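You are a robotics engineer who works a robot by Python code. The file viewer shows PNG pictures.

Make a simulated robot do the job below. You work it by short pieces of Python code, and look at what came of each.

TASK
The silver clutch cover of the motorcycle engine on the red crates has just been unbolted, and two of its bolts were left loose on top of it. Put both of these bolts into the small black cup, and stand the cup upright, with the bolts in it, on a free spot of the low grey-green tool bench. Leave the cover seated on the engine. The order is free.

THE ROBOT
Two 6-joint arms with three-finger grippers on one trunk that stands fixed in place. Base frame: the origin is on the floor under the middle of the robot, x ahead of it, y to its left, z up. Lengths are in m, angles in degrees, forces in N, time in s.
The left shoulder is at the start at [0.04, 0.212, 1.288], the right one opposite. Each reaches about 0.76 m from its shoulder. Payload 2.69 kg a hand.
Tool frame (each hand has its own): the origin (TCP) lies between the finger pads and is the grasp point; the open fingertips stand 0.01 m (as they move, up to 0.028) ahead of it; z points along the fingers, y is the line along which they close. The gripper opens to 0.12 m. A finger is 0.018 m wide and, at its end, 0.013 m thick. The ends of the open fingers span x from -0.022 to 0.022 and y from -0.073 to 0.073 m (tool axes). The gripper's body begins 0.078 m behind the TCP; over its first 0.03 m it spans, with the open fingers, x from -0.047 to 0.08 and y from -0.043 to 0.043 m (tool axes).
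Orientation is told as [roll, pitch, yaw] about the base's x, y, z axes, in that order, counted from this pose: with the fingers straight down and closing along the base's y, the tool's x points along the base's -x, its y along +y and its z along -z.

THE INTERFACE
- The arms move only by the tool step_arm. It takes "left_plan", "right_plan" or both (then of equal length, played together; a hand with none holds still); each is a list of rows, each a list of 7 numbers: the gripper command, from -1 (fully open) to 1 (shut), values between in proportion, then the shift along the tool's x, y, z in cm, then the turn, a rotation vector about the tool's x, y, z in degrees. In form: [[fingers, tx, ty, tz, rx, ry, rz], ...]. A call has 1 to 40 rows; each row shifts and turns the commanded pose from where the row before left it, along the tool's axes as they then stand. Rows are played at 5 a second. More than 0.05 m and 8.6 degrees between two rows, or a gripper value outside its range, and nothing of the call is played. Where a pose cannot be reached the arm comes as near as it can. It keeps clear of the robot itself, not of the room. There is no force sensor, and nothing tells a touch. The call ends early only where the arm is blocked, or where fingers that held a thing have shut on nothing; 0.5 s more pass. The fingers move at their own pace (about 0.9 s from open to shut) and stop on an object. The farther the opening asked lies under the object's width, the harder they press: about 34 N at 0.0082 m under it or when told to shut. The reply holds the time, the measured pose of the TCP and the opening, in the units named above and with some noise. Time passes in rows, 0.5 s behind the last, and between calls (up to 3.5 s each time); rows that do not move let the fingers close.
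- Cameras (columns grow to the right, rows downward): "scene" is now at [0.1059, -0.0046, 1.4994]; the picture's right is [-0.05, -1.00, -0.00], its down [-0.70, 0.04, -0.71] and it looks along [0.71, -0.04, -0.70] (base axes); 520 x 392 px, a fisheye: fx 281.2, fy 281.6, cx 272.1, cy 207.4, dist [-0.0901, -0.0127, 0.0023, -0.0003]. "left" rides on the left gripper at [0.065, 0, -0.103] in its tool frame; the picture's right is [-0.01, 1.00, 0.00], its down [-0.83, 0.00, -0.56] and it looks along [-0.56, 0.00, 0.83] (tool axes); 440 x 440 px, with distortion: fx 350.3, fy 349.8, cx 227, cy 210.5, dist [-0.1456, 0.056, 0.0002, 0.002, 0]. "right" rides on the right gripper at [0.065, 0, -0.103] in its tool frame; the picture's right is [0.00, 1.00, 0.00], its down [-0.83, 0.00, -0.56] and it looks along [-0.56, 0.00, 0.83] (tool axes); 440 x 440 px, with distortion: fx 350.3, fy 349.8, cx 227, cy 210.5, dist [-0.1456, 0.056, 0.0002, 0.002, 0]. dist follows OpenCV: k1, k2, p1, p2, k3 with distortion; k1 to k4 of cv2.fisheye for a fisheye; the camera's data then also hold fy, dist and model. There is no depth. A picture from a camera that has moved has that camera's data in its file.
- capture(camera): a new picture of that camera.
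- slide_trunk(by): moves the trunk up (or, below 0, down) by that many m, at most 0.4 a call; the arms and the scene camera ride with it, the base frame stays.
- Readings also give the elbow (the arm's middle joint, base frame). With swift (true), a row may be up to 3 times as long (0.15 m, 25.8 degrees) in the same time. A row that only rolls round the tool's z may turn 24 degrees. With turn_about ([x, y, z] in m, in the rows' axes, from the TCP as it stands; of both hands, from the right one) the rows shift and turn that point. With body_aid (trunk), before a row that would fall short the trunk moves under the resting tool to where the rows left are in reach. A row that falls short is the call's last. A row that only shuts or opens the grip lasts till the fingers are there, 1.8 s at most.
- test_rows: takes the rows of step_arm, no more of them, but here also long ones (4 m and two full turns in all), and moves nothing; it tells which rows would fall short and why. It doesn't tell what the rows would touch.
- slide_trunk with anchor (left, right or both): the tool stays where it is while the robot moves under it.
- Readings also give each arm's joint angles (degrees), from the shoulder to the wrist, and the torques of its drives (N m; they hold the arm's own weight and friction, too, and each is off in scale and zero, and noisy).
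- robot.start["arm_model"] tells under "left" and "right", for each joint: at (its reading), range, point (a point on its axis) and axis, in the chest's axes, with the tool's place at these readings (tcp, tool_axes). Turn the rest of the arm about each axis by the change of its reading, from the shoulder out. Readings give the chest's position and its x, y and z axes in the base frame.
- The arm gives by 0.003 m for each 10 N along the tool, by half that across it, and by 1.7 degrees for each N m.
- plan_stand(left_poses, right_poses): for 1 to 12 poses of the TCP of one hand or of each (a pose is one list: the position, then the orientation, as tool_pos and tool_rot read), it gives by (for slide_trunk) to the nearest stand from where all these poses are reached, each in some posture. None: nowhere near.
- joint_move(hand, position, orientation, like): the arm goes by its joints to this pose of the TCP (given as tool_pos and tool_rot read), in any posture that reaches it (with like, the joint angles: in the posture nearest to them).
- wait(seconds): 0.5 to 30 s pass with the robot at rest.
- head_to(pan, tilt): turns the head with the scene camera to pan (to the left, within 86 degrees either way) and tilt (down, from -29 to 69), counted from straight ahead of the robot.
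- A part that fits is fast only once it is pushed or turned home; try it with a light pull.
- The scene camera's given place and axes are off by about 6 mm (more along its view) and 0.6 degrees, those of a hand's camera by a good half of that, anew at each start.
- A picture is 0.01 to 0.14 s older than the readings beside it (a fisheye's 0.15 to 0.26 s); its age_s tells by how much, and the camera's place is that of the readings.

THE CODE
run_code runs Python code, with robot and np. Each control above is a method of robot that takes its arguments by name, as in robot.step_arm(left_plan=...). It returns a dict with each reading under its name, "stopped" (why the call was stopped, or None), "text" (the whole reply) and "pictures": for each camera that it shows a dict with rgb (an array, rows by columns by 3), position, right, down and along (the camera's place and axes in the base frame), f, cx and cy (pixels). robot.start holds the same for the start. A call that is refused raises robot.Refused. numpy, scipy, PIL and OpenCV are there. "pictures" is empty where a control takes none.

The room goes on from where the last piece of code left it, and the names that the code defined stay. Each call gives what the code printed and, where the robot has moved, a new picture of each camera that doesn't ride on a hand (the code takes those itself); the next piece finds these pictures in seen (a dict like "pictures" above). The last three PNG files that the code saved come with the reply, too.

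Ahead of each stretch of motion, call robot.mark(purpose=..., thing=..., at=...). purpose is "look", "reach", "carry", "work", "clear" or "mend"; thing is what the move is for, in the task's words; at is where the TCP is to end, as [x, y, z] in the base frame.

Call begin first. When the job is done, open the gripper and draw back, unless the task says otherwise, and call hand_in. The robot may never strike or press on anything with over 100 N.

Request:
begin()

```text
The code runs in /workdir/runs/start0.
t: 0.0
left_tool_pos: [0.552, 0.2121, 1.0246]
left_tool_rot: [0.0, 0.1, 0.0]
left_grip_width: 0.1197
left_joint angles: [65.1, 0.0, 0.0, 44.8, 0.0, -110.0, 0.0]
left_joint torques: [15.75, 0.07, 0.62, 5.76, 0.02, -0.1, 0.04]
left_elbow: [0.317, 0.21, 1.1896]
right_tool_pos: [0.2214, -0.7069, 1.1395]
right_tool_rot: [-0.1, -0.1, -0.1]
right_grip_width: 0.12
right_joint angles: [-36.6, 108.4, 0.0, 24.8, -49.6, 88.8, 120.5]
right_joint torques: [2.38, 9.74, 0.91, -3.08, -0.01, -0.15, 0.08]
right_elbow: [0.1171, -0.4885, 1.345]
trunk travel left (down, up): [-0.415, 0.082]
chest position: [0.0001, 0.0008, 1.2885]
chest axes: [[1.0, -0.0002, -0.0002], [0.0002, 1.0, 0.0002], [0.0002, -0.0002, 1.0]]
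head pan, tilt: [-2.8, 44.7]
at 0 s; pictures: scene
```

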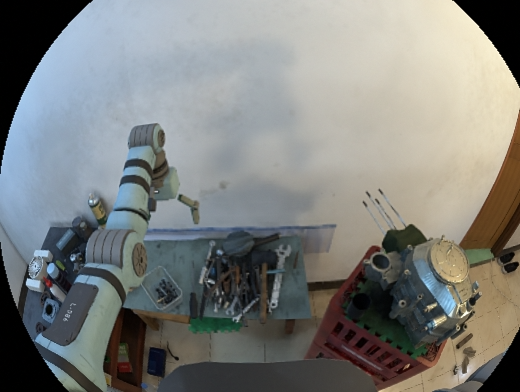

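```python
import numpy as np, cv2, json
from PIL import Image
s=robot.start
for k,v in s.items():
    if k not in('pictures','text'): print(k,v)
p=s['pictures']['scene']
print({k:v for k,v in p.items() if k!='rgb'})
def save(p,name,scale=2,crop=None):
    a=p['rgb'] if isinstance(p,dict) else p
    if crop: a=a[crop[1]:crop[3],crop[0]:crop[2]]
    im=Image.fromarray(np.asarray(a).astype(np.uint8))
    im.resize((int(im.width*scale),int(im.height*scale)),Image.LANCZOS).save(name)
save(p,'a.png',3)
r=robot.capture(camera='right'); print(r.keys()); print(r['text'])
save(r['pictures']['right'],'b.png',2)
l=robot.capture(camera='left')
save(l['pictures']['left'],'c.png',2)
```

```text
stopped None
t 0.0
left_tool_pos [0.552, 0.2121, 1.0246]
left_tool_rot [0.0, 0.1, 0.0]
left_grip_width 0.1197
left_joint angles [65.1, 0.0, 0.0, 44.8, 0.0, -110.0, 0.0]
left_joint torques [15.75, 0.07, 0.62, 5.76, 0.02, -0.1, 0.04]
left_elbow [0.317, 0.21, 1.1896]
right_tool_pos [0.2214, -0.7069, 1.1395]
right_tool_rot [-0.1, -0.1, -0.1]
right_grip_width 0.12
right_joint angles [-36.6, 108.4, 0.0, 24.8, -49.6, 88.8, 120.5]
right_joint torques [2.38, 9.74, 0.91, -3.08, -0.01, -0.15, 0.08]
right_elbow [0.1171, -0.4885, 1.345]
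trunk travel left (down, up) [-0.415, 0.082]
chest position [0.0001, 0.0008, 1.2885]
chest axes [[1.0, -0.0002, -0.0002], [0.0002, 1.0, 0.0002], [0.0002, -0.0002, 1.0]]
head pan, tilt [-2.8, 44.7]
arm_model {'left': {'at': [65.15, -0.01, 0.0, 44.84, -0.02, -109.99, -0.03], 'range': [[-66.0, 170.0], [-23.0, 147.0], [0.0, 0.0], [2.0, 144.0], [-164.0, 164.0], [-115.0, 115.0], [-172.0, 172.0]], 'point': [[0.0398, 0.1477, 0.0001], [0.0398, 0.2124, 0.0001], [0.1196, 0.2123, -0.0369], [0.3174, 0.2123, -0.0979], [0.3987, 0.2123, -0.0978], [0.5514, 0.2123, -0.0423], [0.5514, 0.2123, -0.0973]], 'axis': [[0.0, -1.0, 0.0002], [0.4201, 0.0002, 0.9075], [0.0, 0.0, 0.0], [-0.0001, -1.0, 0.0003], [-0.9397, 0.0, -0.342], [0.0, -1.0, -0.0001], [-0.0002, -0.0001, 1.0]], 'slides': [False, False, False, False, False, False, False], 'tcp': [0.5514, 0.2123, -0.2627], 'tool_axes': [[-1.0, 0.0005, -0.0002], [0.0005, 1.0, 0.0001], [0.0002, 0.0001, -1.0]]}, 'right': {'at': [-36.63, 108.36, 0.0, 24.79, -49.62, 88.79, 120.47], 'range': [[-66.0, 170.0], [-23.0, 147.0], [0.0, 0.0], [2.0, 144.0], [-164.0, 164.0], [-115.0, 115.0], [-172.0, 172.0]], 'point': [[0.0398, -0.1471, 0.0001], [0.0398, -0.2118, 0.0002], [0.0563, -0.2952, 0.0224], [0.1171, -0.49, 0.0578], [0.1378, -0.5669, 0.0742], [0.2202, -0.7068, 0.0708], [0.2202, -0.7069, 0.0158]], 'axis': [[0.0, -1.0, 0.0002], [-0.8026, 0.0001, 0.5966], [0.0, 0.0, 0.0], [0.5662, 0.3151, 0.7617], [0.5071, -0.8617, -0.0205], [0.8619, 0.5072, 0.0001], [0.0003, -0.0005, -1.0]], 'slides': [False, False, False, False, False, False, False], 'tcp': [0.2203, -0.7069, -0.1496], 'tool_axes': [[-1.0, -0.0001, -0.0003], [-0.0001, 1.0, -0.0005], [0.0003, -0.0005, -1.0]]}}
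{'position': array([ 0.1059, -0.0046,  1.4994]), 'right': array([-4.970e-02, -9.988e-01, -2.000e-04]), 'down': array([-0.703 ,  0.0351, -0.7103]), 'along': array([ 0.7094, -0.0351, -0.7039]), 'f': 281.2, 'cx': 272.1, 'cy': 207.4, 'fy': 281.6, 'dist': array([-0.0901, -0.0127,  0.0023, -0.0003]), 'model': 'fisheye', 'age_s': 0.232}
dict_keys(['stopped', 'text', 'taken', 'pictures'])
taken
at 0 s; pictures: a.png, b.png, c.png
```

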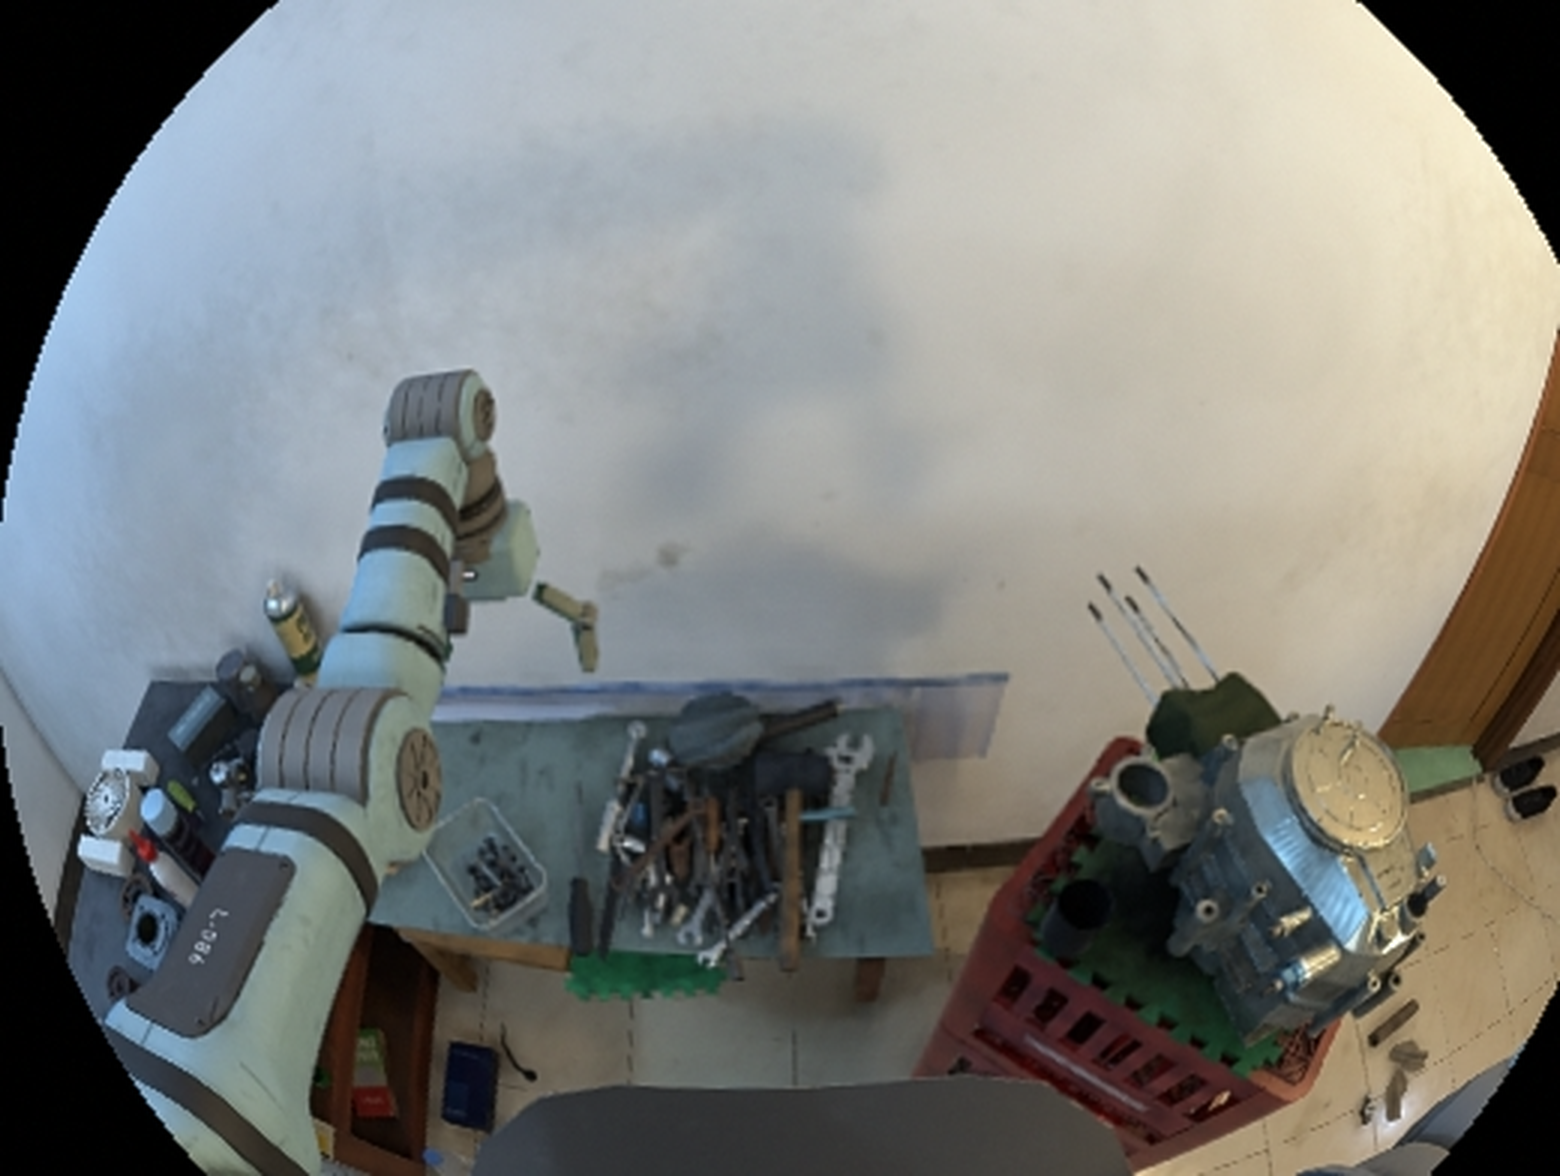

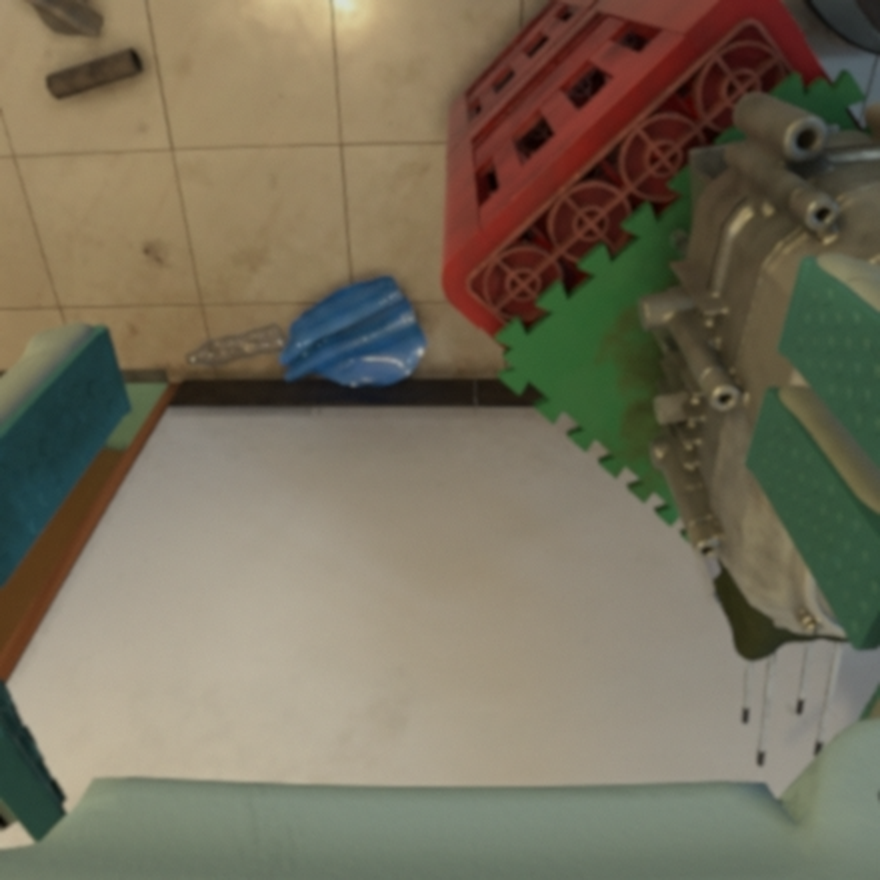

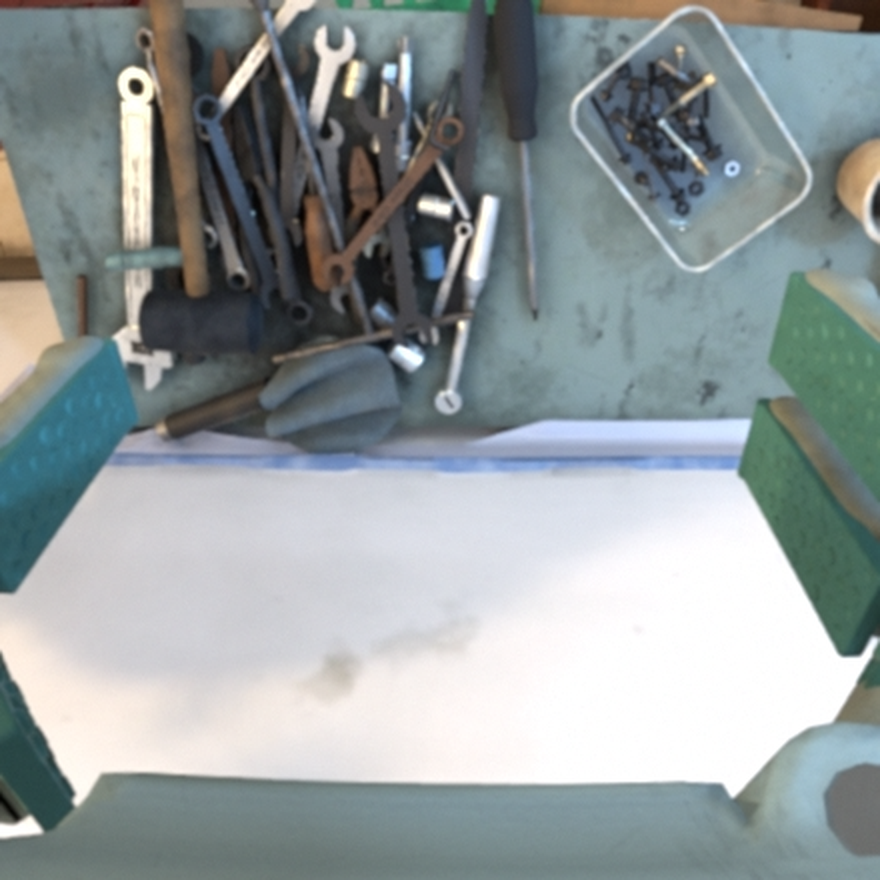

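```python
P0=dict(scene=p,left=l['pictures']['left'],right=r['pictures']['right'])
def K(p): return np.array([[p['f'],0,p['cx']],[0,p.get('fy',p['f']),p['cy']],[0,0,1.]])
def Rc(p): return np.array([p['right'],p['down'],p['along']]).T
def ray(p,u,v):
    pt=np.array([[[u,v]]],float)
    if p.get('model')=='fisheye': n=cv2.fisheye.undistortPoints(pt,K(p),np.array(p['dist'],float))
    else: n=cv2.undistortPointsIter(pt,K(p),np.array(p['dist'],float),None,None,(3,100,1e-9))
    d=Rc(p)@np.array([n[0,0,0],n[0,0,1],1.]); return np.array(p['position'],float),d/np.linalg.norm(d)
def proj(p,X):
    X=np.atleast_2d(np.array(X,float)); c=(X-p['position'])@Rc(p)
    if p.get('model')=='fisheye': u,_=cv2.fisheye.projectPoints(c.reshape(-1,1,3),np.zeros(3),np.zeros(3),K(p),np.array(p['dist'],float))
    else: u,_=cv2.projectPoints(c.reshape(-1,1,3),np.zeros(3),np.zeros(3),K(p),np.array(p['dist'],float))
    return u.reshape(-1,2)
def onz(p,u,v,z):
    o,d=ray(p,u,v); return o+d*(z-o[2])/d[2]
def tri(obs):
    A=np.zeros((3,3));b=np.zeros(3);R=[]
    for p,u,v in obs:
        o,d=ray(p,u,v);M=np.eye(3)-np.outer(d,d);A+=M;b+=M@o;R.append((o,M))
    X=np.linalg.solve(A,b); return X,[round(float(np.linalg.norm(M@(X-o))),4) for o,M in R]
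np.set_printoptions(precision=4,suppress=True)
robot.mark(purpose='look',thing='bolts on the clutch cover and the black cup',at=[0.2214,-0.7069,1.1395])
h=robot.head_to(pan=-55,tilt=55)
print(h['text'])
S1=robot.capture(camera='scene')['pictures']['scene']
save(S1,'a.png',3)
```

```text
t: 1.6
left_tool_pos: [0.552, 0.2122, 1.0246]
left_tool_rot: [0.0, 0.1, 0.0]
left_grip_width: 0.1197
left_joint angles: [65.1, 0.0, 0.0, 44.8, 0.0, -110.0, 0.0]
left_joint torques: [15.6, 0.15, 0.48, 5.62, 0.05, -0.14, 0.02]
left_elbow: [0.317, 0.21, 1.1896]
right_tool_pos: [0.2215, -0.7069, 1.1395]
right_tool_rot: [-0.1, -0.1, -0.1]
right_grip_width: 0.12
right_joint angles: [-36.6, 108.4, 0.0, 24.8, -49.6, 88.8, 120.5]
right_joint torques: [2.32, 9.54, 1.08, -2.85, -0.01, -0.11, 0.17]
right_elbow: [0.1171, -0.4885, 1.345]
trunk travel left (down, up): [-0.415, 0.082]
chest position: [0.0002, 0.0008, 1.2885]
chest axes: [[1.0, 0.0, -0.0002], [0.0, 1.0, 0.0003], [0.0002, -0.0003, 1.0]]
head pan, tilt: [-54.9, 54.9]
at 2 s; pictures: scene, a.png
```

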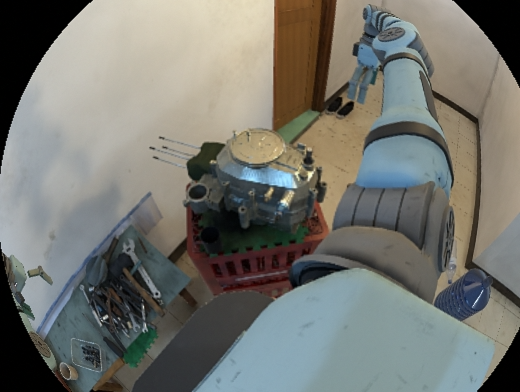

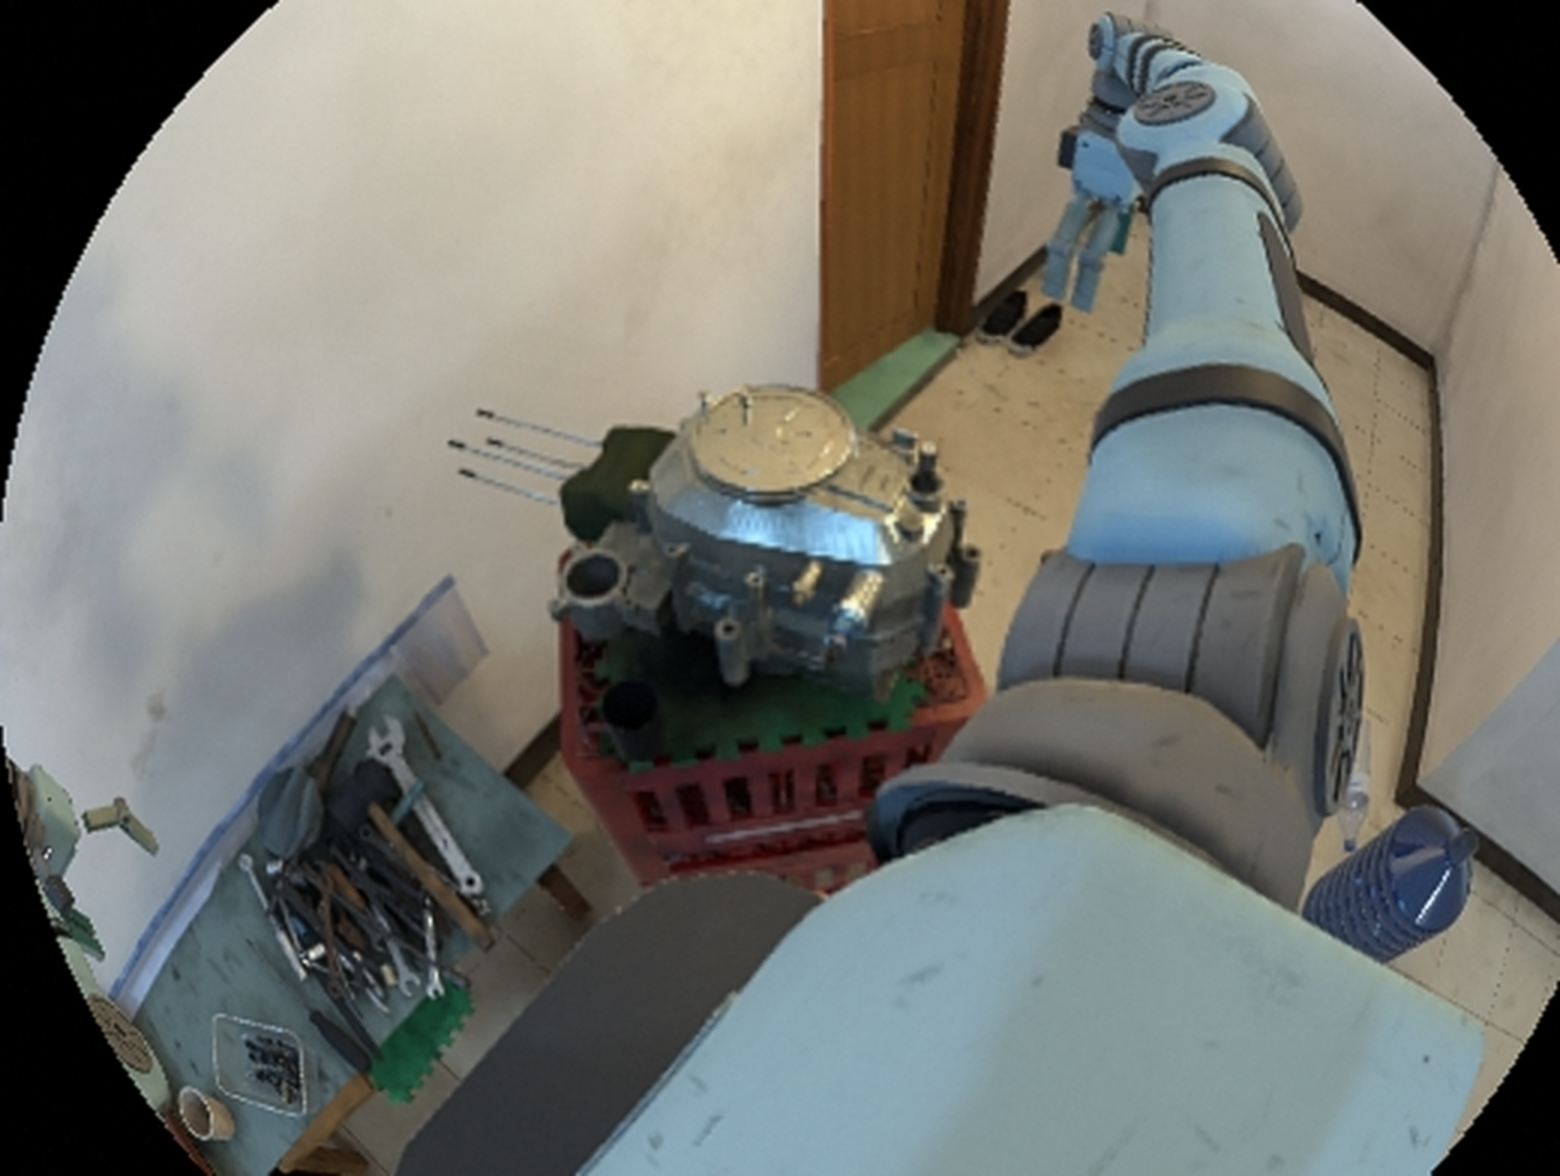

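```python
def cap(cam,n=4):
    ps=[robot.capture(camera=cam)['pictures'][cam] for _ in range(n)]
    q=dict(ps[-1]); q['rgb']=np.mean([x['rgb'].astype(float) for x in ps],0); return q
S1=cap('scene',6)
print({k:v for k,v in S1.items() if k!='rgb'})
save(S1,'a.png',8,(180,115,335,265))
save(p,'b.png',8,(330,215,490,360))
R0=cap('right');L0=cap('left')
save(R0,'c.png',5,(300,180,440,400))
print({k:v for k,v in R0.items() if k!='rgb'})
```

```text
{'position': array([ 0.0637, -0.0623,  1.4851]), 'right': array([-0.8184, -0.5746,  0.    ]), 'down': array([-0.4704,  0.6699, -0.5745]), 'along': array([ 0.3301, -0.4702, -0.8185]), 'f': 281.2, 'cx': 272.1, 'cy': 207.4, 'fy': 281.6, 'dist': array([-0.0901, -0.0127,  0.0023, -0.0003]), 'model': 'fisheye', 'age_s': 0.214}
{'position': array([ 0.1582, -0.708 ,  1.2419]), 'right': array([-0.0048,  1.    ,  0.0007]), 'down': array([0.8308, 0.0036, 0.5567]), 'along': array([ 0.5566,  0.0033, -0.8307]), 'f': 350.3, 'cx': 227.0, 'cy': 210.5, 'fy': 349.8, 'dist': array([-0.1456,  0.056 ,  0.0002,  0.002 ,  0.    ]), 'model': 'radial', 'age_s': 0.035}
at 2 s; pictures: a.png, b.png, c.png
```

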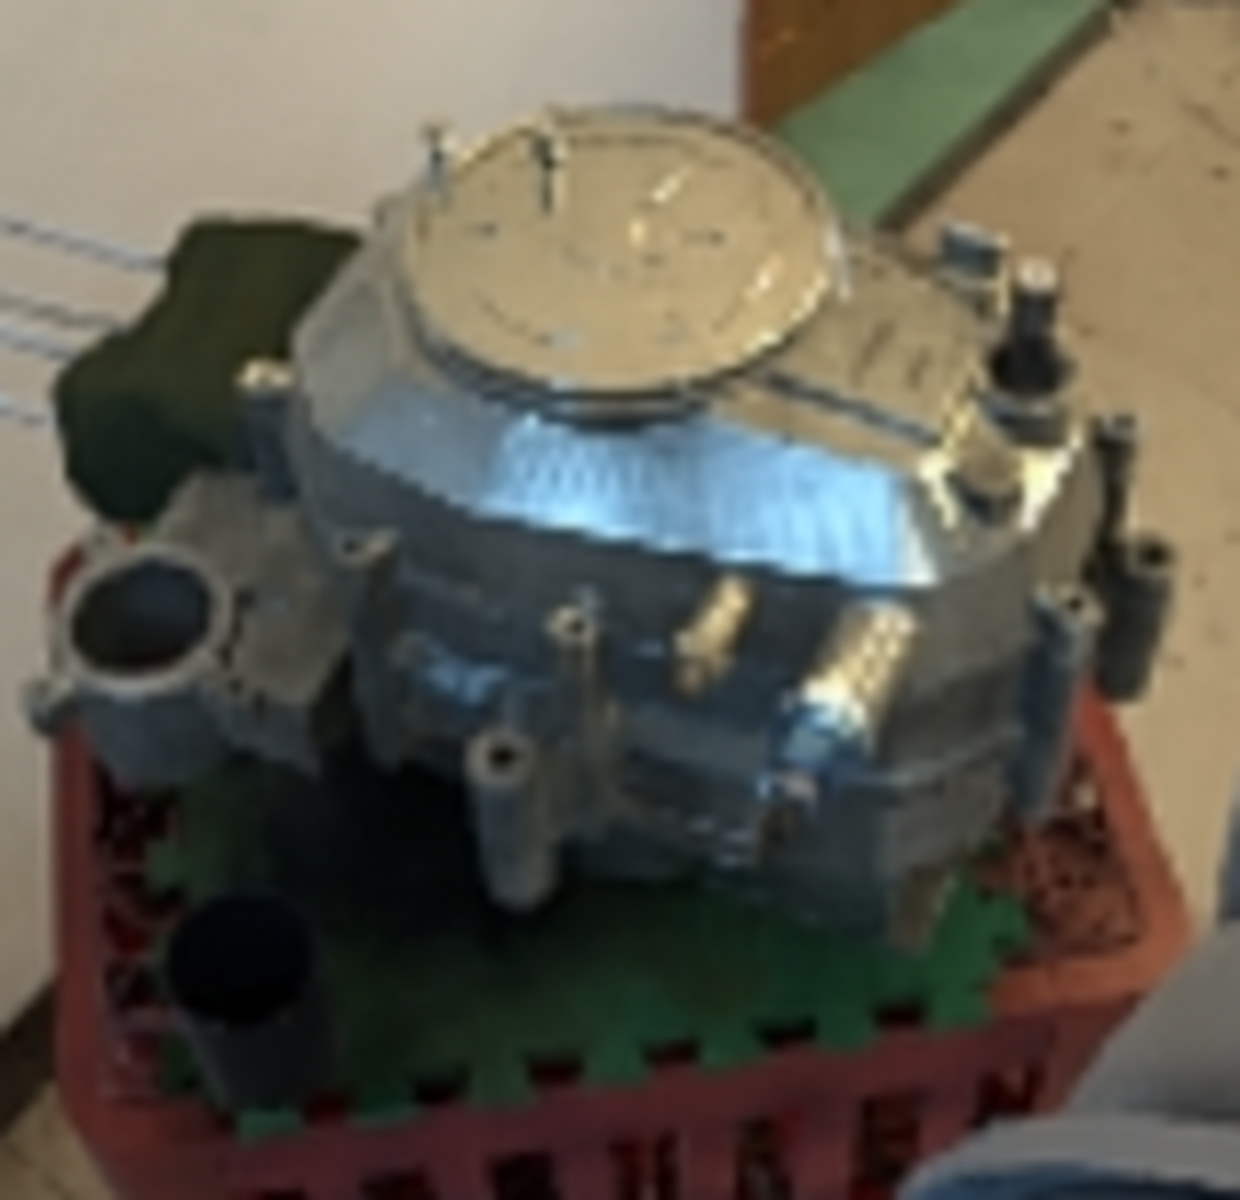

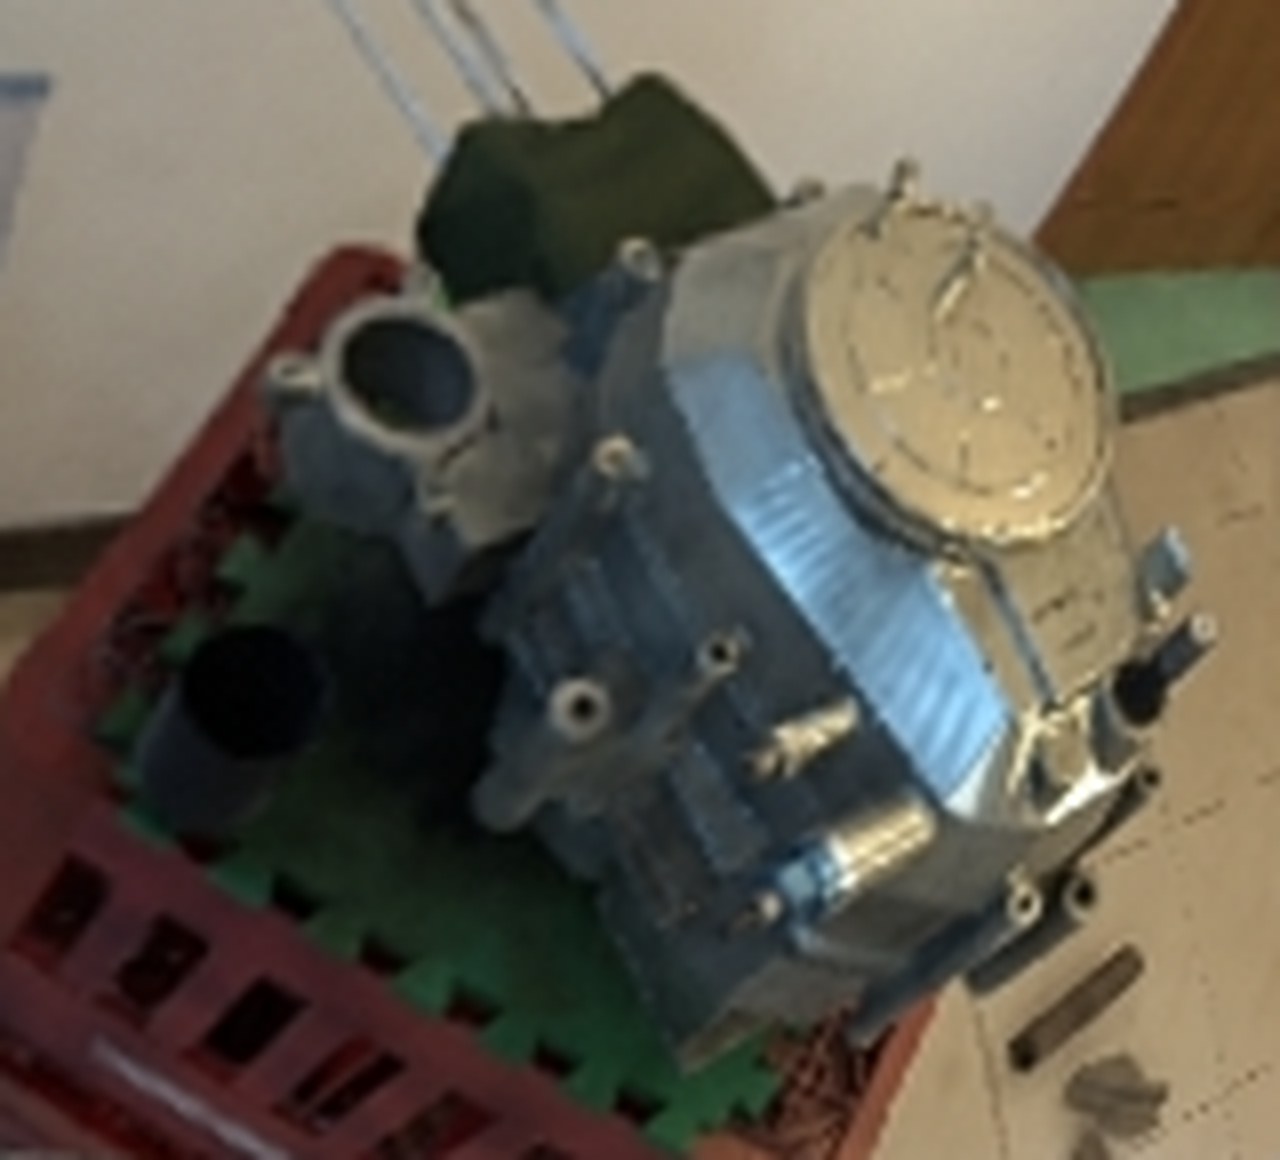

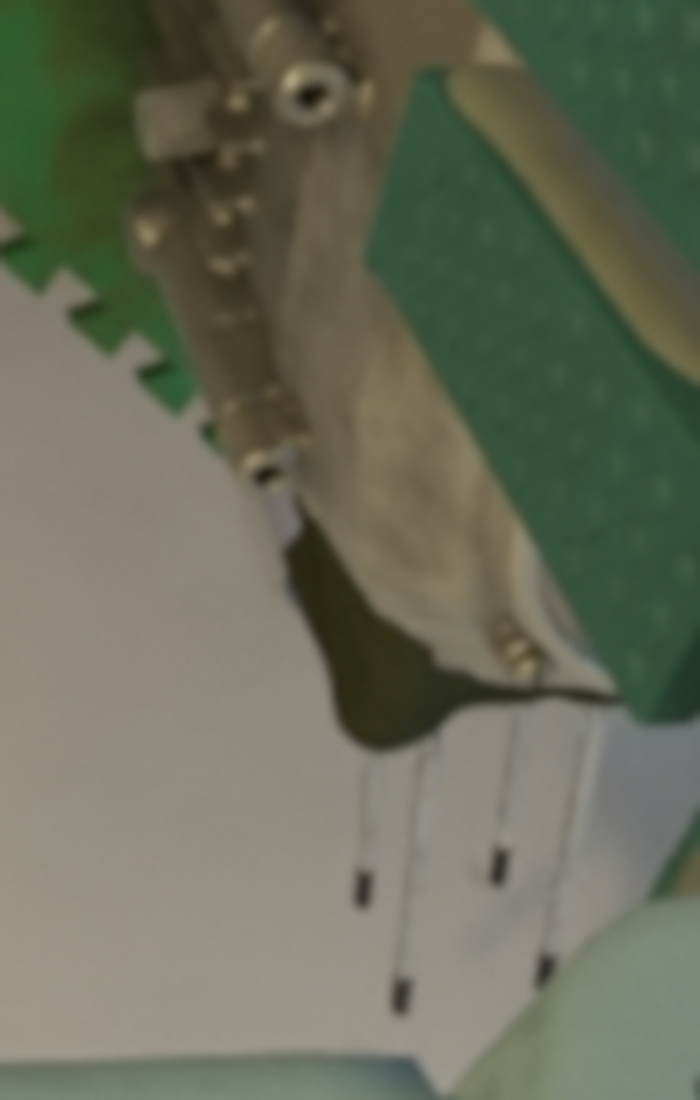

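```python
S0=p
def c(x,y,x0,y0,s): return (x0+x/s-0.5,y0+y/s-0.5)
a1=lambda x,y:(S1,)+c(x,y,180,115,8)
a0=lambda x,y:(S0,)+c(x,y,330,215,8)
ar=lambda x,y:(R0,)+c(x,y,300,180,5)
arr=lambda x,y:(R0,)+c(x,y,0,0,2)
al=lambda x,y:(L0,)+c(x,y,0,0,2)
s0=lambda x,y:(S0,)+c(x,y,0,0,3)
s1=lambda x,y:(S1,)+c(x,y,0,0,3)
print('A head',tri([a1(437,135),a0(905,170)]))
print('A base',tri([a1(440,205),a0(873,235)]))
print('B head',tri([a1(543,145),a0(975,250)]))
print('B base',tri([a1(548,213),a0(938,315)]))
print('cup top',tri([a1(243,958),a0(253,690)]))
print('ring',tri([a1(143,615),a0(407,375)]))
print('shaft',tri([a1(1037,272),a0(1203,627)]))
print('boss',tri([a1(1152,555),a0(1080,892)]),tri([a1(1152,555),a0(1080,892),arr(806,138)]))
print('boss2',tri([a1(1117,425),a0(1148,777)]),tri([a1(1117,425),a0(1148,777),arr(822,215)]))
print('boss3',tri([a1(502,755),a0(581,706)]))
print('boss4',tri([a1(573,627),a0(719,652)]))
print('wrench ring',tri([s0(821,914),s1(470,883),al(135,87)]))
print('ratchet head',tri([s0(637,733),s1(246,862),al(449,401)]))
print('box corner',tri([s0(480,800),s1(218,1017),al(695,270)]))
print('box corner2',tri([s0(483,928),s1(303,1114),al(695,8)]))
print('screwdriver',tri([s0(580,880),s1(314,1014),al(523,138)]))
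```

```text
A head (array([ 0.4366, -0.4349,  1.0576]), [0.0027, 0.0027])
A base (array([ 0.4168, -0.4129,  1.0544]), [0.0029, 0.0029])
B head (array([ 0.3914, -0.4314,  1.0758]), [0.0032, 0.0032])
B base (array([ 0.3806, -0.4187,  1.0629]), [0.0041, 0.0041])
cup top (array([ 0.405 , -0.2603,  0.8437]), [0.0039, 0.0039])
ring (array([ 0.4723, -0.3076,  0.9291]), [0.0044, 0.0044])
shaft (array([ 0.2537, -0.4732,  1.0681]), [0.0032, 0.0032])
boss (array([ 0.222 , -0.5254,  0.9183]), [0.0033, 0.0033]) (array([ 0.2242, -0.539 ,  0.9022]), [0.0047, 0.0025, 0.0032])
boss2 (array([ 0.2366, -0.5091,  0.9869]), [0.0029, 0.0029]) (array([ 0.2473, -0.5458,  0.9476]), [0.0048, 0.0027, 0.0022])
boss3 (array([ 0.3391, -0.3309,  0.9344]), [0.0035, 0.0035])
boss4 (array([ 0.3256, -0.3531,  0.9839]), [0.0027, 0.0027])
wrench ring (array([ 0.5508, -0.0318,  0.5703]), [0.0052, 0.0057, 0.0007])
ratchet head (array([0.8111, 0.2033, 0.6109]), [0.0071, 0.0099, 0.0029])
box corner (array([0.6735, 0.3937, 0.6429]), [0.0101, 0.0047, 0.0055])
box corner2 (array([0.4983, 0.3725, 0.6255]), [0.0068, 0.0042, 0.0066])
screwdriver (array([0.5901, 0.2636, 0.5926]), [0.0069, 0.0043, 0.0028])
at 2 s; pictures: none, as the robot has not moved
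```

```python
from scipy.spatial.transform import Rotation as Rot, Slerp
B0=np.diag([-1.,1,-1])
def Rtool(rpy): return Rot.from_euler('xyz',rpy,degrees=True).as_matrix()@B0
def rpy_of(R): return Rot.from_matrix(R@B0).as_euler('xyz',degrees=True)
st=h
T=np.array(st['right_tool_pos']);Rt=Rtool(st['right_tool_rot'])
for (x,y),yy in [((808,257),.06),((780,350),.06),((770,388),.06),((747,465),.06),((852,647),.06),((107,328),-.06),((131,410),-.06),((0,585),-.06)]:
    o,d=ray(*arr(x,y)); o=Rt.T@(o-T); d=Rt.T@d
    print((x,y),o+d*(yy-o[1])/d[1])
def rows_path(p0,R0_,g0,wps,vmax=0.03,amax=7.0,ease=True):
    """wps: list of (pos,R,grip). rows relative in tool frame"""
    rows=[];p=np.array(p0,float);R=R0_.copy();g=g0
    for (p1,R1,g1) in wps:
        p1=np.array(p1,float)
        ang=np.degrees(np.linalg.norm(Rot.from_matrix(R.T@R1).as_rotvec()))
        n=max(1,int(np.ceil(max(np.linalg.norm(p1-p)/vmax,ang/amax))))
        sl=Slerp([0,1],Rot.from_matrix([R,R1]));pa=p.copy();ga=g
        for i in range(1,n+1):
            t=i/n;pn=pa+(p1-pa)*t;Rn=sl(t).as_matrix()
            rows.append([float(ga+(g1-ga)*t)]+list(map(float,R.T@(pn-p)*100))+list(map(float,np.degrees(Rot.from_matrix(R.T@Rn).as_rotvec()))))
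            p=pn;R=Rn
        g=g1
    return rows
for tgt,rpy in [([0.36,-0.46,1.15],[0,0,0]),([0.36,-0.46,1.15],[0,-20,0]),([0.42,-0.45,1.04],[0,0,0]),([0.42,-0.45,1.04],[0,-45,0])]:
    rows=rows_path(T,Rt,-1,[(tgt,Rtool(rpy),-1)])
    print(tgt,rpy,Rtool(rpy)[:,2],robot.test_rows(right_plan=rows)['text'])
for poses in ([[0.42,-0.45,1.04,0,0,0],[0.42,-0.45,1.12,0,0,0],[0.42,-0.28,0.82,0,0,0]],[[0.42,-0.45,1.04,0,-30,0],[0.42,-0.45,1.12,0,-30,0],[0.42,-0.28,0.82,0,-30,0]],[[0.56,-0.1,0.62,0,0,0]],[[0.56,-0.1,0.62,0,-30,0]]):
    print(robot.plan_stand(right_poses=poses)['text'])
```

```text
(808, 257) [0.0228 0.06   0.0097]
(780, 350) [0.0042 0.06   0.0106]
(770, 388) [-0.004   0.06    0.0103]
(747, 465) [-0.0227  0.06    0.0105]
(852, 647) [-0.0215  0.06   -0.0374]
(107, 328) [ 0.0126 -0.06    0.0016]
(131, 410) [-0.0043 -0.06    0.002 ]
(0, 585) [-0.0021 -0.06   -0.0434]
[0.36, -0.46, 1.15] [0, 0, 0] [ 0.  0. -1.] right hand would fall short: row 7, 8, 9, 10 (row 7: joint 6 at its end (1 is at the shoulder); short by 0.01 m and 0.0 degrees; another posture of the arm reaches the last pose; with body_aid the robot looks for a place from which the rows are in reach)
[0.36, -0.46, 1.15] [0, -20, 0] [ 0.342   0.     -0.9397] right hand would fall short: row 2, 3, 4, 5, 6, 7, 8, 9, 10 (row 2: the arm can't take that pose from this posture; short by 0.012 m and 1.0 degrees; the last pose is in reach with the trunk moved by -0.05 m; with body_aid the robot looks for a place from which the rows are in reach)
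[0.42, -0.45, 1.04] [0, 0, 0] [ 0.  0. -1.] every row is in reach
[0.42, -0.45, 1.04] [0, -45, 0] [ 0.7071  0.     -0.7071] right hand would fall short: row 2, 3, 4, 5, 6, 7, 8, 9, 10, 11, 12 (row 2: the arm can't take that pose from this posture; short by 0.018 m and 3.0 degrees; the last pose is in reach with the trunk moved by 0.05 m; with body_aid the robot looks for a place from which the rows are in reach)
by: 0.0
by: 0.0
by: None
by: -0.2
at 2 s; pictures: scene
```

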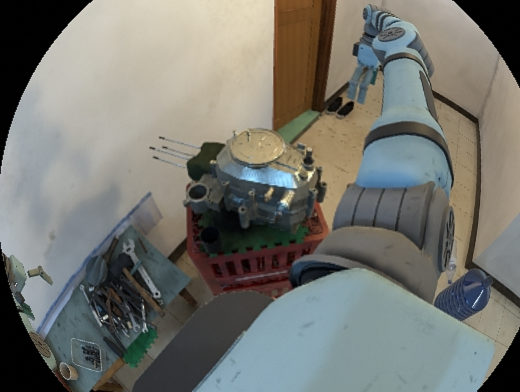

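```python
from scipy.optimize import least_squares
AM=robot.start['arm_model']
def fk(q,hand='right',cz=1.2885,full=False):
    m=AM[hand];R=np.eye(3);t=np.zeros(3);pts=[]
    for i in range(7):
        ax=np.array(m['axis'][i]);pt=np.array(m['point'][i])
        pts.append(R@pt+t+[0,0.0008,cz])
        if np.linalg.norm(ax)<.5: continue
        Ri=Rot.from_rotvec(ax/np.linalg.norm(ax)*np.radians(q[i]-m['at'][i])).as_matrix()
        t=R@(pt-Ri@pt)+t;R=R@Ri
    P=R@np.array(m['tcp'])+t+[0,0.0008,cz];RR=R@np.array(m['tool_axes']).T
    return (P,RR,pts) if full else (P,RR)
idx=[0,1,3,4,5,6]
def ik(P,R,q0,hand='right',cz=1.2885):
    rg=np.array(AM[hand]['range'])[idx]
    def f(x):
        q=np.zeros(7);q[idx]=x;p_,R_=fk(q,hand,cz)
        return np.r_[(p_-P),0.2*Rot.from_matrix(R_@R.T).as_rotvec()]*100
    x0=np.clip(np.array(q0,float)[idx],rg[:,0]+.01,rg[:,1]-.01)
    s_=least_squares(f,x0,bounds=(rg[:,0],rg[:,1]),max_nfev=60)
    q=np.zeros(7);q[idx]=s_.x;return q,np.linalg.norm(s_.fun)/100
def ikall(P,R,cz=1.2885,n=12,hand='right'):
    rg=np.array(AM[hand]['range']);rs=np.random.RandomState(0);out=[]
    for i in range(n):
        q,e=ik(np.array(P),R,rs.uniform(rg[:,0],rg[:,1]),hand,cz)
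        if e<1e-3 and not any(np.abs(q-o).max()<3 for o in out): out.append(q)
    return [o.round(0).tolist() for o in out]
q0=st['right_joint angles']
for P,rpy in [([0.42,-0.45,1.04],[0,0,0]),([0.42,-0.45,1.12],[0,0,0]),([0.36,-0.5,1.13],[0,0,0]),([0.42,-0.45,1.04],[0,-30,-30]),([0.42,-0.45,1.12],[0,-30,-30]),([0.42,-0.28,0.83],[0,0,0]),([0.42,-0.28,0.83],[0,-30,0]),([0.42,-0.28,1.05],[0,0,0])]:
    print(P,rpy,ikall(P,Rtool(rpy)))
```

```text
[0.42, -0.45, 1.04] [0, 0, 0] [[-52.0, 140.0, 0.0, 78.0, 148.0, -48.0, -11.0]]
[0.42, -0.45, 1.12] [0, 0, 0] [[-41.0, 140.0, 0.0, 77.0, 146.0, -60.0, -10.0]]
[0.36, -0.5, 1.13] [0, 0, 0] [[-26.0, 124.0, 0.0, 83.0, 126.0, -68.0, -6.0]]
[0.42, -0.45, 1.04] [0, -30, -30] [[16.0, 54.0, 0.0, 113.0, 39.0, -97.0, 44.0], [-39.0, 126.0, 0.0, 113.0, -123.0, 35.0, -82.0], [16.0, 54.0, 0.0, 113.0, -141.0, 97.0, -136.0]]
[0.42, -0.45, 1.12] [0, -30, -30] [[30.0, 56.0, 0.0, 114.0, 45.0, -111.0, 42.0], [-21.0, 124.0, 0.0, 114.0, -102.0, 44.0, -103.0], [30.0, 56.0, 0.0, 114.0, -135.0, 111.0, -138.0]]
[0.42, -0.28, 0.83] [0, 0, 0] [[24.0, 11.0, 0.0, 76.0, 10.0, -100.0, -3.0]]
[0.42, -0.28, 0.83] [0, -30, 0] [[0.0, 14.0, 0.0, 100.0, 13.0, -70.0, 3.0]]
[0.42, -0.28, 1.05] [0, 0, 0] []
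at 2 s; pictures: none, as the robot has not moved
```

```python
qd=[16,54,0,113,39,-97,44]
for cz in (1.2885,1.3685):
  for z in (1.04,1.10,1.14):
    for tilt in (10,20,30):
      out=[]
      for yaw in (10,-10,-30,-50):
        q,e=ik(np.array([0.43,-0.45,z]),Rtool([0,-tilt,yaw]),qd,cz=cz);out.append((yaw,int(q[1]),int(q[5]),round(e,3)))
      print(cz,z,tilt,out)
cz=1.3685
qt,e=ik(np.array([0.39,-0.44,1.13]),Rtool([0,-25,-10]),qd,cz=cz);print(qt,e)
for t in np.linspace(0,1,11):
    P,R,pts=fk(np.array(q0)*(1-t)+qt*t,cz=cz,full=True);print(round(t,1),P,R[:,2],pts[3],pts[5])
```

```text
1.2885 1.04 10 [(10, 46, -113, np.float64(0.0)), (-10, 44, -114, np.float64(0.0)), (-30, 43, -114, np.float64(0.006)), (-50, 43, -114, np.float64(0.015))]
1.2885 1.04 20 [(10, 55, -97, np.float64(0.0)), (-10, 52, -101, np.float64(0.0)), (-30, 46, -108, np.float64(0.0)), (-50, 40, -114, np.float64(0.004))]
1.2885 1.04 30 [(10, 67, -73, np.float64(0.0)), (-10, 62, -82, np.float64(0.0)), (-30, 51, -98, np.float64(0.0)), (-50, 39, -112, np.float64(0.0))]
1.2885 1.1 10 [(10, 52, -114, np.float64(0.019)), (-10, 51, -114, np.float64(0.022)), (-30, 51, -114, np.float64(0.028)), (-50, 51, -114, np.float64(0.037))]
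1.2885 1.1 20 [(10, 56, -107, np.float64(0.0)), (-10, 53, -111, np.float64(0.0)), (-30, 50, -114, np.float64(0.008)), (-50, 49, -114, np.float64(0.026))]
1.2885 1.1 30 [(10, 70, -82, np.float64(0.0)), (-10, 65, -91, np.float64(0.0)), (-30, 52, -108, np.float64(0.0)), (-50, 46, -114, np.float64(0.016))]
1.2885 1.14 10 [(10, 56, -114, np.float64(0.032)), (-10, 56, -114, np.float64(0.035)), (-30, 56, -114, np.float64(0.041)), (-50, 56, -114, np.float64(0.05))]
1.2885 1.14 20 [(10, 55, -114, np.float64(0.001)), (-10, 55, -114, np.float64(0.008)), (-30, 54, -114, np.float64(0.021)), (-50, 54, -114, np.float64(0.039))]
1.2885 1.14 30 [(10, 69, -91, np.float64(0.0)), (-10, 63, -100, np.float64(0.0)), (-30, 53, -114, np.float64(0.002)), (-50, 52, -114, np.float64(0.029))]
1.3685 1.04 10 [(10, 42, -101, np.float64(0.0)), (-10, 41, -102, np.float64(0.0)), (-30, 39, -104, np.float64(0.0)), (-50, 36, -107, np.float64(0.0))]
1.3685 1.04 20 [(10, 50, -86, np.float64(0.0)), (-10, 47, -89, np.float64(0.0)), (-30, 42, -95, np.float64(0.0)), (-50, 36, -102, np.float64(0.0))]
1.3685 1.04 30 [(10, 57, -67, np.float64(0.0)), (-10, 53, -73, np.float64(0.0)), (-30, 44, -86, np.float64(0.0)), (-50, 34, -98, np.float64(0.0))]
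1.3685 1.1 10 [(10, 45, -110, np.float64(0.0)), (-10, 44, -111, np.float64(0.0)), (-30, 41, -114, np.float64(0.0)), (-50, 40, -114, np.float64(0.006))]
1.3685 1.1 20 [(10, 54, -94, np.float64(0.0)), (-10, 51, -98, np.float64(0.0)), (-30, 46, -105, np.float64(0.0)), (-50, 39, -113, np.float64(0.0))]
1.3685 1.1 30 [(10, 65, -71, np.float64(0.0)), (-10, 60, -79, np.float64(0.0)), (-30, 49, -95, np.float64(0.0)), (-50, 38, -108, np.float64(0.0))]
1.3685 1.14 10 [(10, 47, -114, np.float64(0.004)), (-10, 47, -114, np.float64(0.007)), (-30, 46, -114, np.float64(0.014)), (-50, 45, -114, np.float64(0.023))]
1.3685 1.14 20 [(10, 56, -100, np.float64(0.0)), (-10, 53, -104, np.float64(0.0)), (-30, 47, -112, np.float64(0.0)), (-50, 43, -114, np.float64(0.012))]
1.3685 1.14 30 [(10, 69, -75, np.float64(0.0)), (-10, 63, -84, np.float64(0.0)), (-30, 52, -101, np.float64(0.0)), (-50, 40, -114, np.float64(0.001))]
[  2.687   76.5018   0.     114.6051  64.7283 -77.3084  34.722 ] 5.059499218222248e-13
0.0 [ 0.2206 -0.706   1.2192] [ 0.001  -0.0006 -1.    ] [ 0.1172 -0.4891  1.4265] [ 0.2204 -0.7059  1.4396]
0.1 [ 0.3017 -0.6999  1.1991] [ 0.3375  0.0017 -0.9413] [ 0.1046 -0.4939  1.4185] [ 0.2273 -0.7003  1.4065]
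0.2 [ 0.3756 -0.6863  1.2047] [ 0.6277  0.0059 -0.7784] [ 0.0934 -0.4977  1.4089] [ 0.2372 -0.6876  1.3762]
0.3 [ 0.4316 -0.675   1.2263] [ 0.8266 -0.0307 -0.562 ] [ 0.0838 -0.5006  1.3979] [ 0.2494 -0.6683  1.3501]
0.4 [ 0.4661 -0.6701  1.2486] [ 0.9222 -0.1233 -0.3665] [ 0.0759 -0.5027  1.3858] [ 0.2629 -0.643   1.3294]
0.5 [ 0.4819 -0.6679  1.2575] [ 0.9325 -0.2513 -0.2593] [ 0.0699 -0.5039  1.3726] [ 0.2764 -0.6126  1.3146]
0.6 [ 0.4846 -0.6589  1.2461] [ 0.8892 -0.3666 -0.2735] [ 0.0659 -0.5041  1.3588] [ 0.2886 -0.5781  1.3064]
0.7 [ 0.4783 -0.6326  1.217 ] [ 0.8178 -0.4166 -0.3971] [ 0.0639 -0.5034  1.3445] [ 0.2981 -0.5408  1.3045]
0.8 [ 0.4631 -0.5834  1.1802] [ 0.724  -0.3707 -0.5817] [ 0.0641 -0.5019  1.33  ] [ 0.3035 -0.5018  1.3085]
0.9 [ 0.4351 -0.515   1.1483] [ 0.5953 -0.2391 -0.7671] [ 0.0663 -0.4994  1.3157] [ 0.3039 -0.4624  1.3173]
1.0 [ 0.39 -0.44  1.13] [ 0.4162 -0.0734 -0.9063] [ 0.0706 -0.496   1.3017] [ 0.2983 -0.4239  1.3298]
at 2 s; pictures: none, as the robot has not moved
```

```python
robot.mark(purpose='reach',thing='first bolt on the clutch cover',at=[0.385,-0.445,1.125])
st=robot.slide_trunk(by=0.075);print(st['text'])
S2=cap('scene',6);R1=cap('right');L1=cap('left')
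save(S2,'a.png',8,(180,125,335,275))
save(R1,'b.png',5,(260,60,440,340))
```

```text
t: 3.1
left_tool_pos: [0.5516, 0.2126, 1.0996]
left_tool_rot: [0.0, 0.1, 0.0]
left_grip_width: 0.1197
left_joint angles: [65.1, 0.0, 0.0, 44.8, 0.0, -110.0, -0.1]
left_joint torques: [15.72, 0.51, 0.56, 6.13, 0.02, -0.18, 0.07]
left_elbow: [0.319, 0.2113, 1.2641]
right_tool_pos: [0.2202, -0.7078, 1.2139]
right_tool_rot: [-0.1, -0.1, -0.1]
right_grip_width: 0.12
right_joint angles: [-37.8, 108.5, 0.0, 24.0, -48.6, 88.9, 120.0]
right_joint torques: [2.75, 9.69, 1.37, -3.14, -0.03, -0.08, 0.11]
right_elbow: [0.1191, -0.4873, 1.4184]
trunk travel left (down, up): [-0.49, 0.007]
chest position: [-0.0003, -0.0009, 1.3629]
chest axes: [[1.0, 0.0, -0.0001], [0.0, 1.0, 0.0003], [0.0001, -0.0003, 1.0]]
head pan, tilt: [-54.9, 54.9]
at 3 s; pictures: scene, a.png, b.png
```

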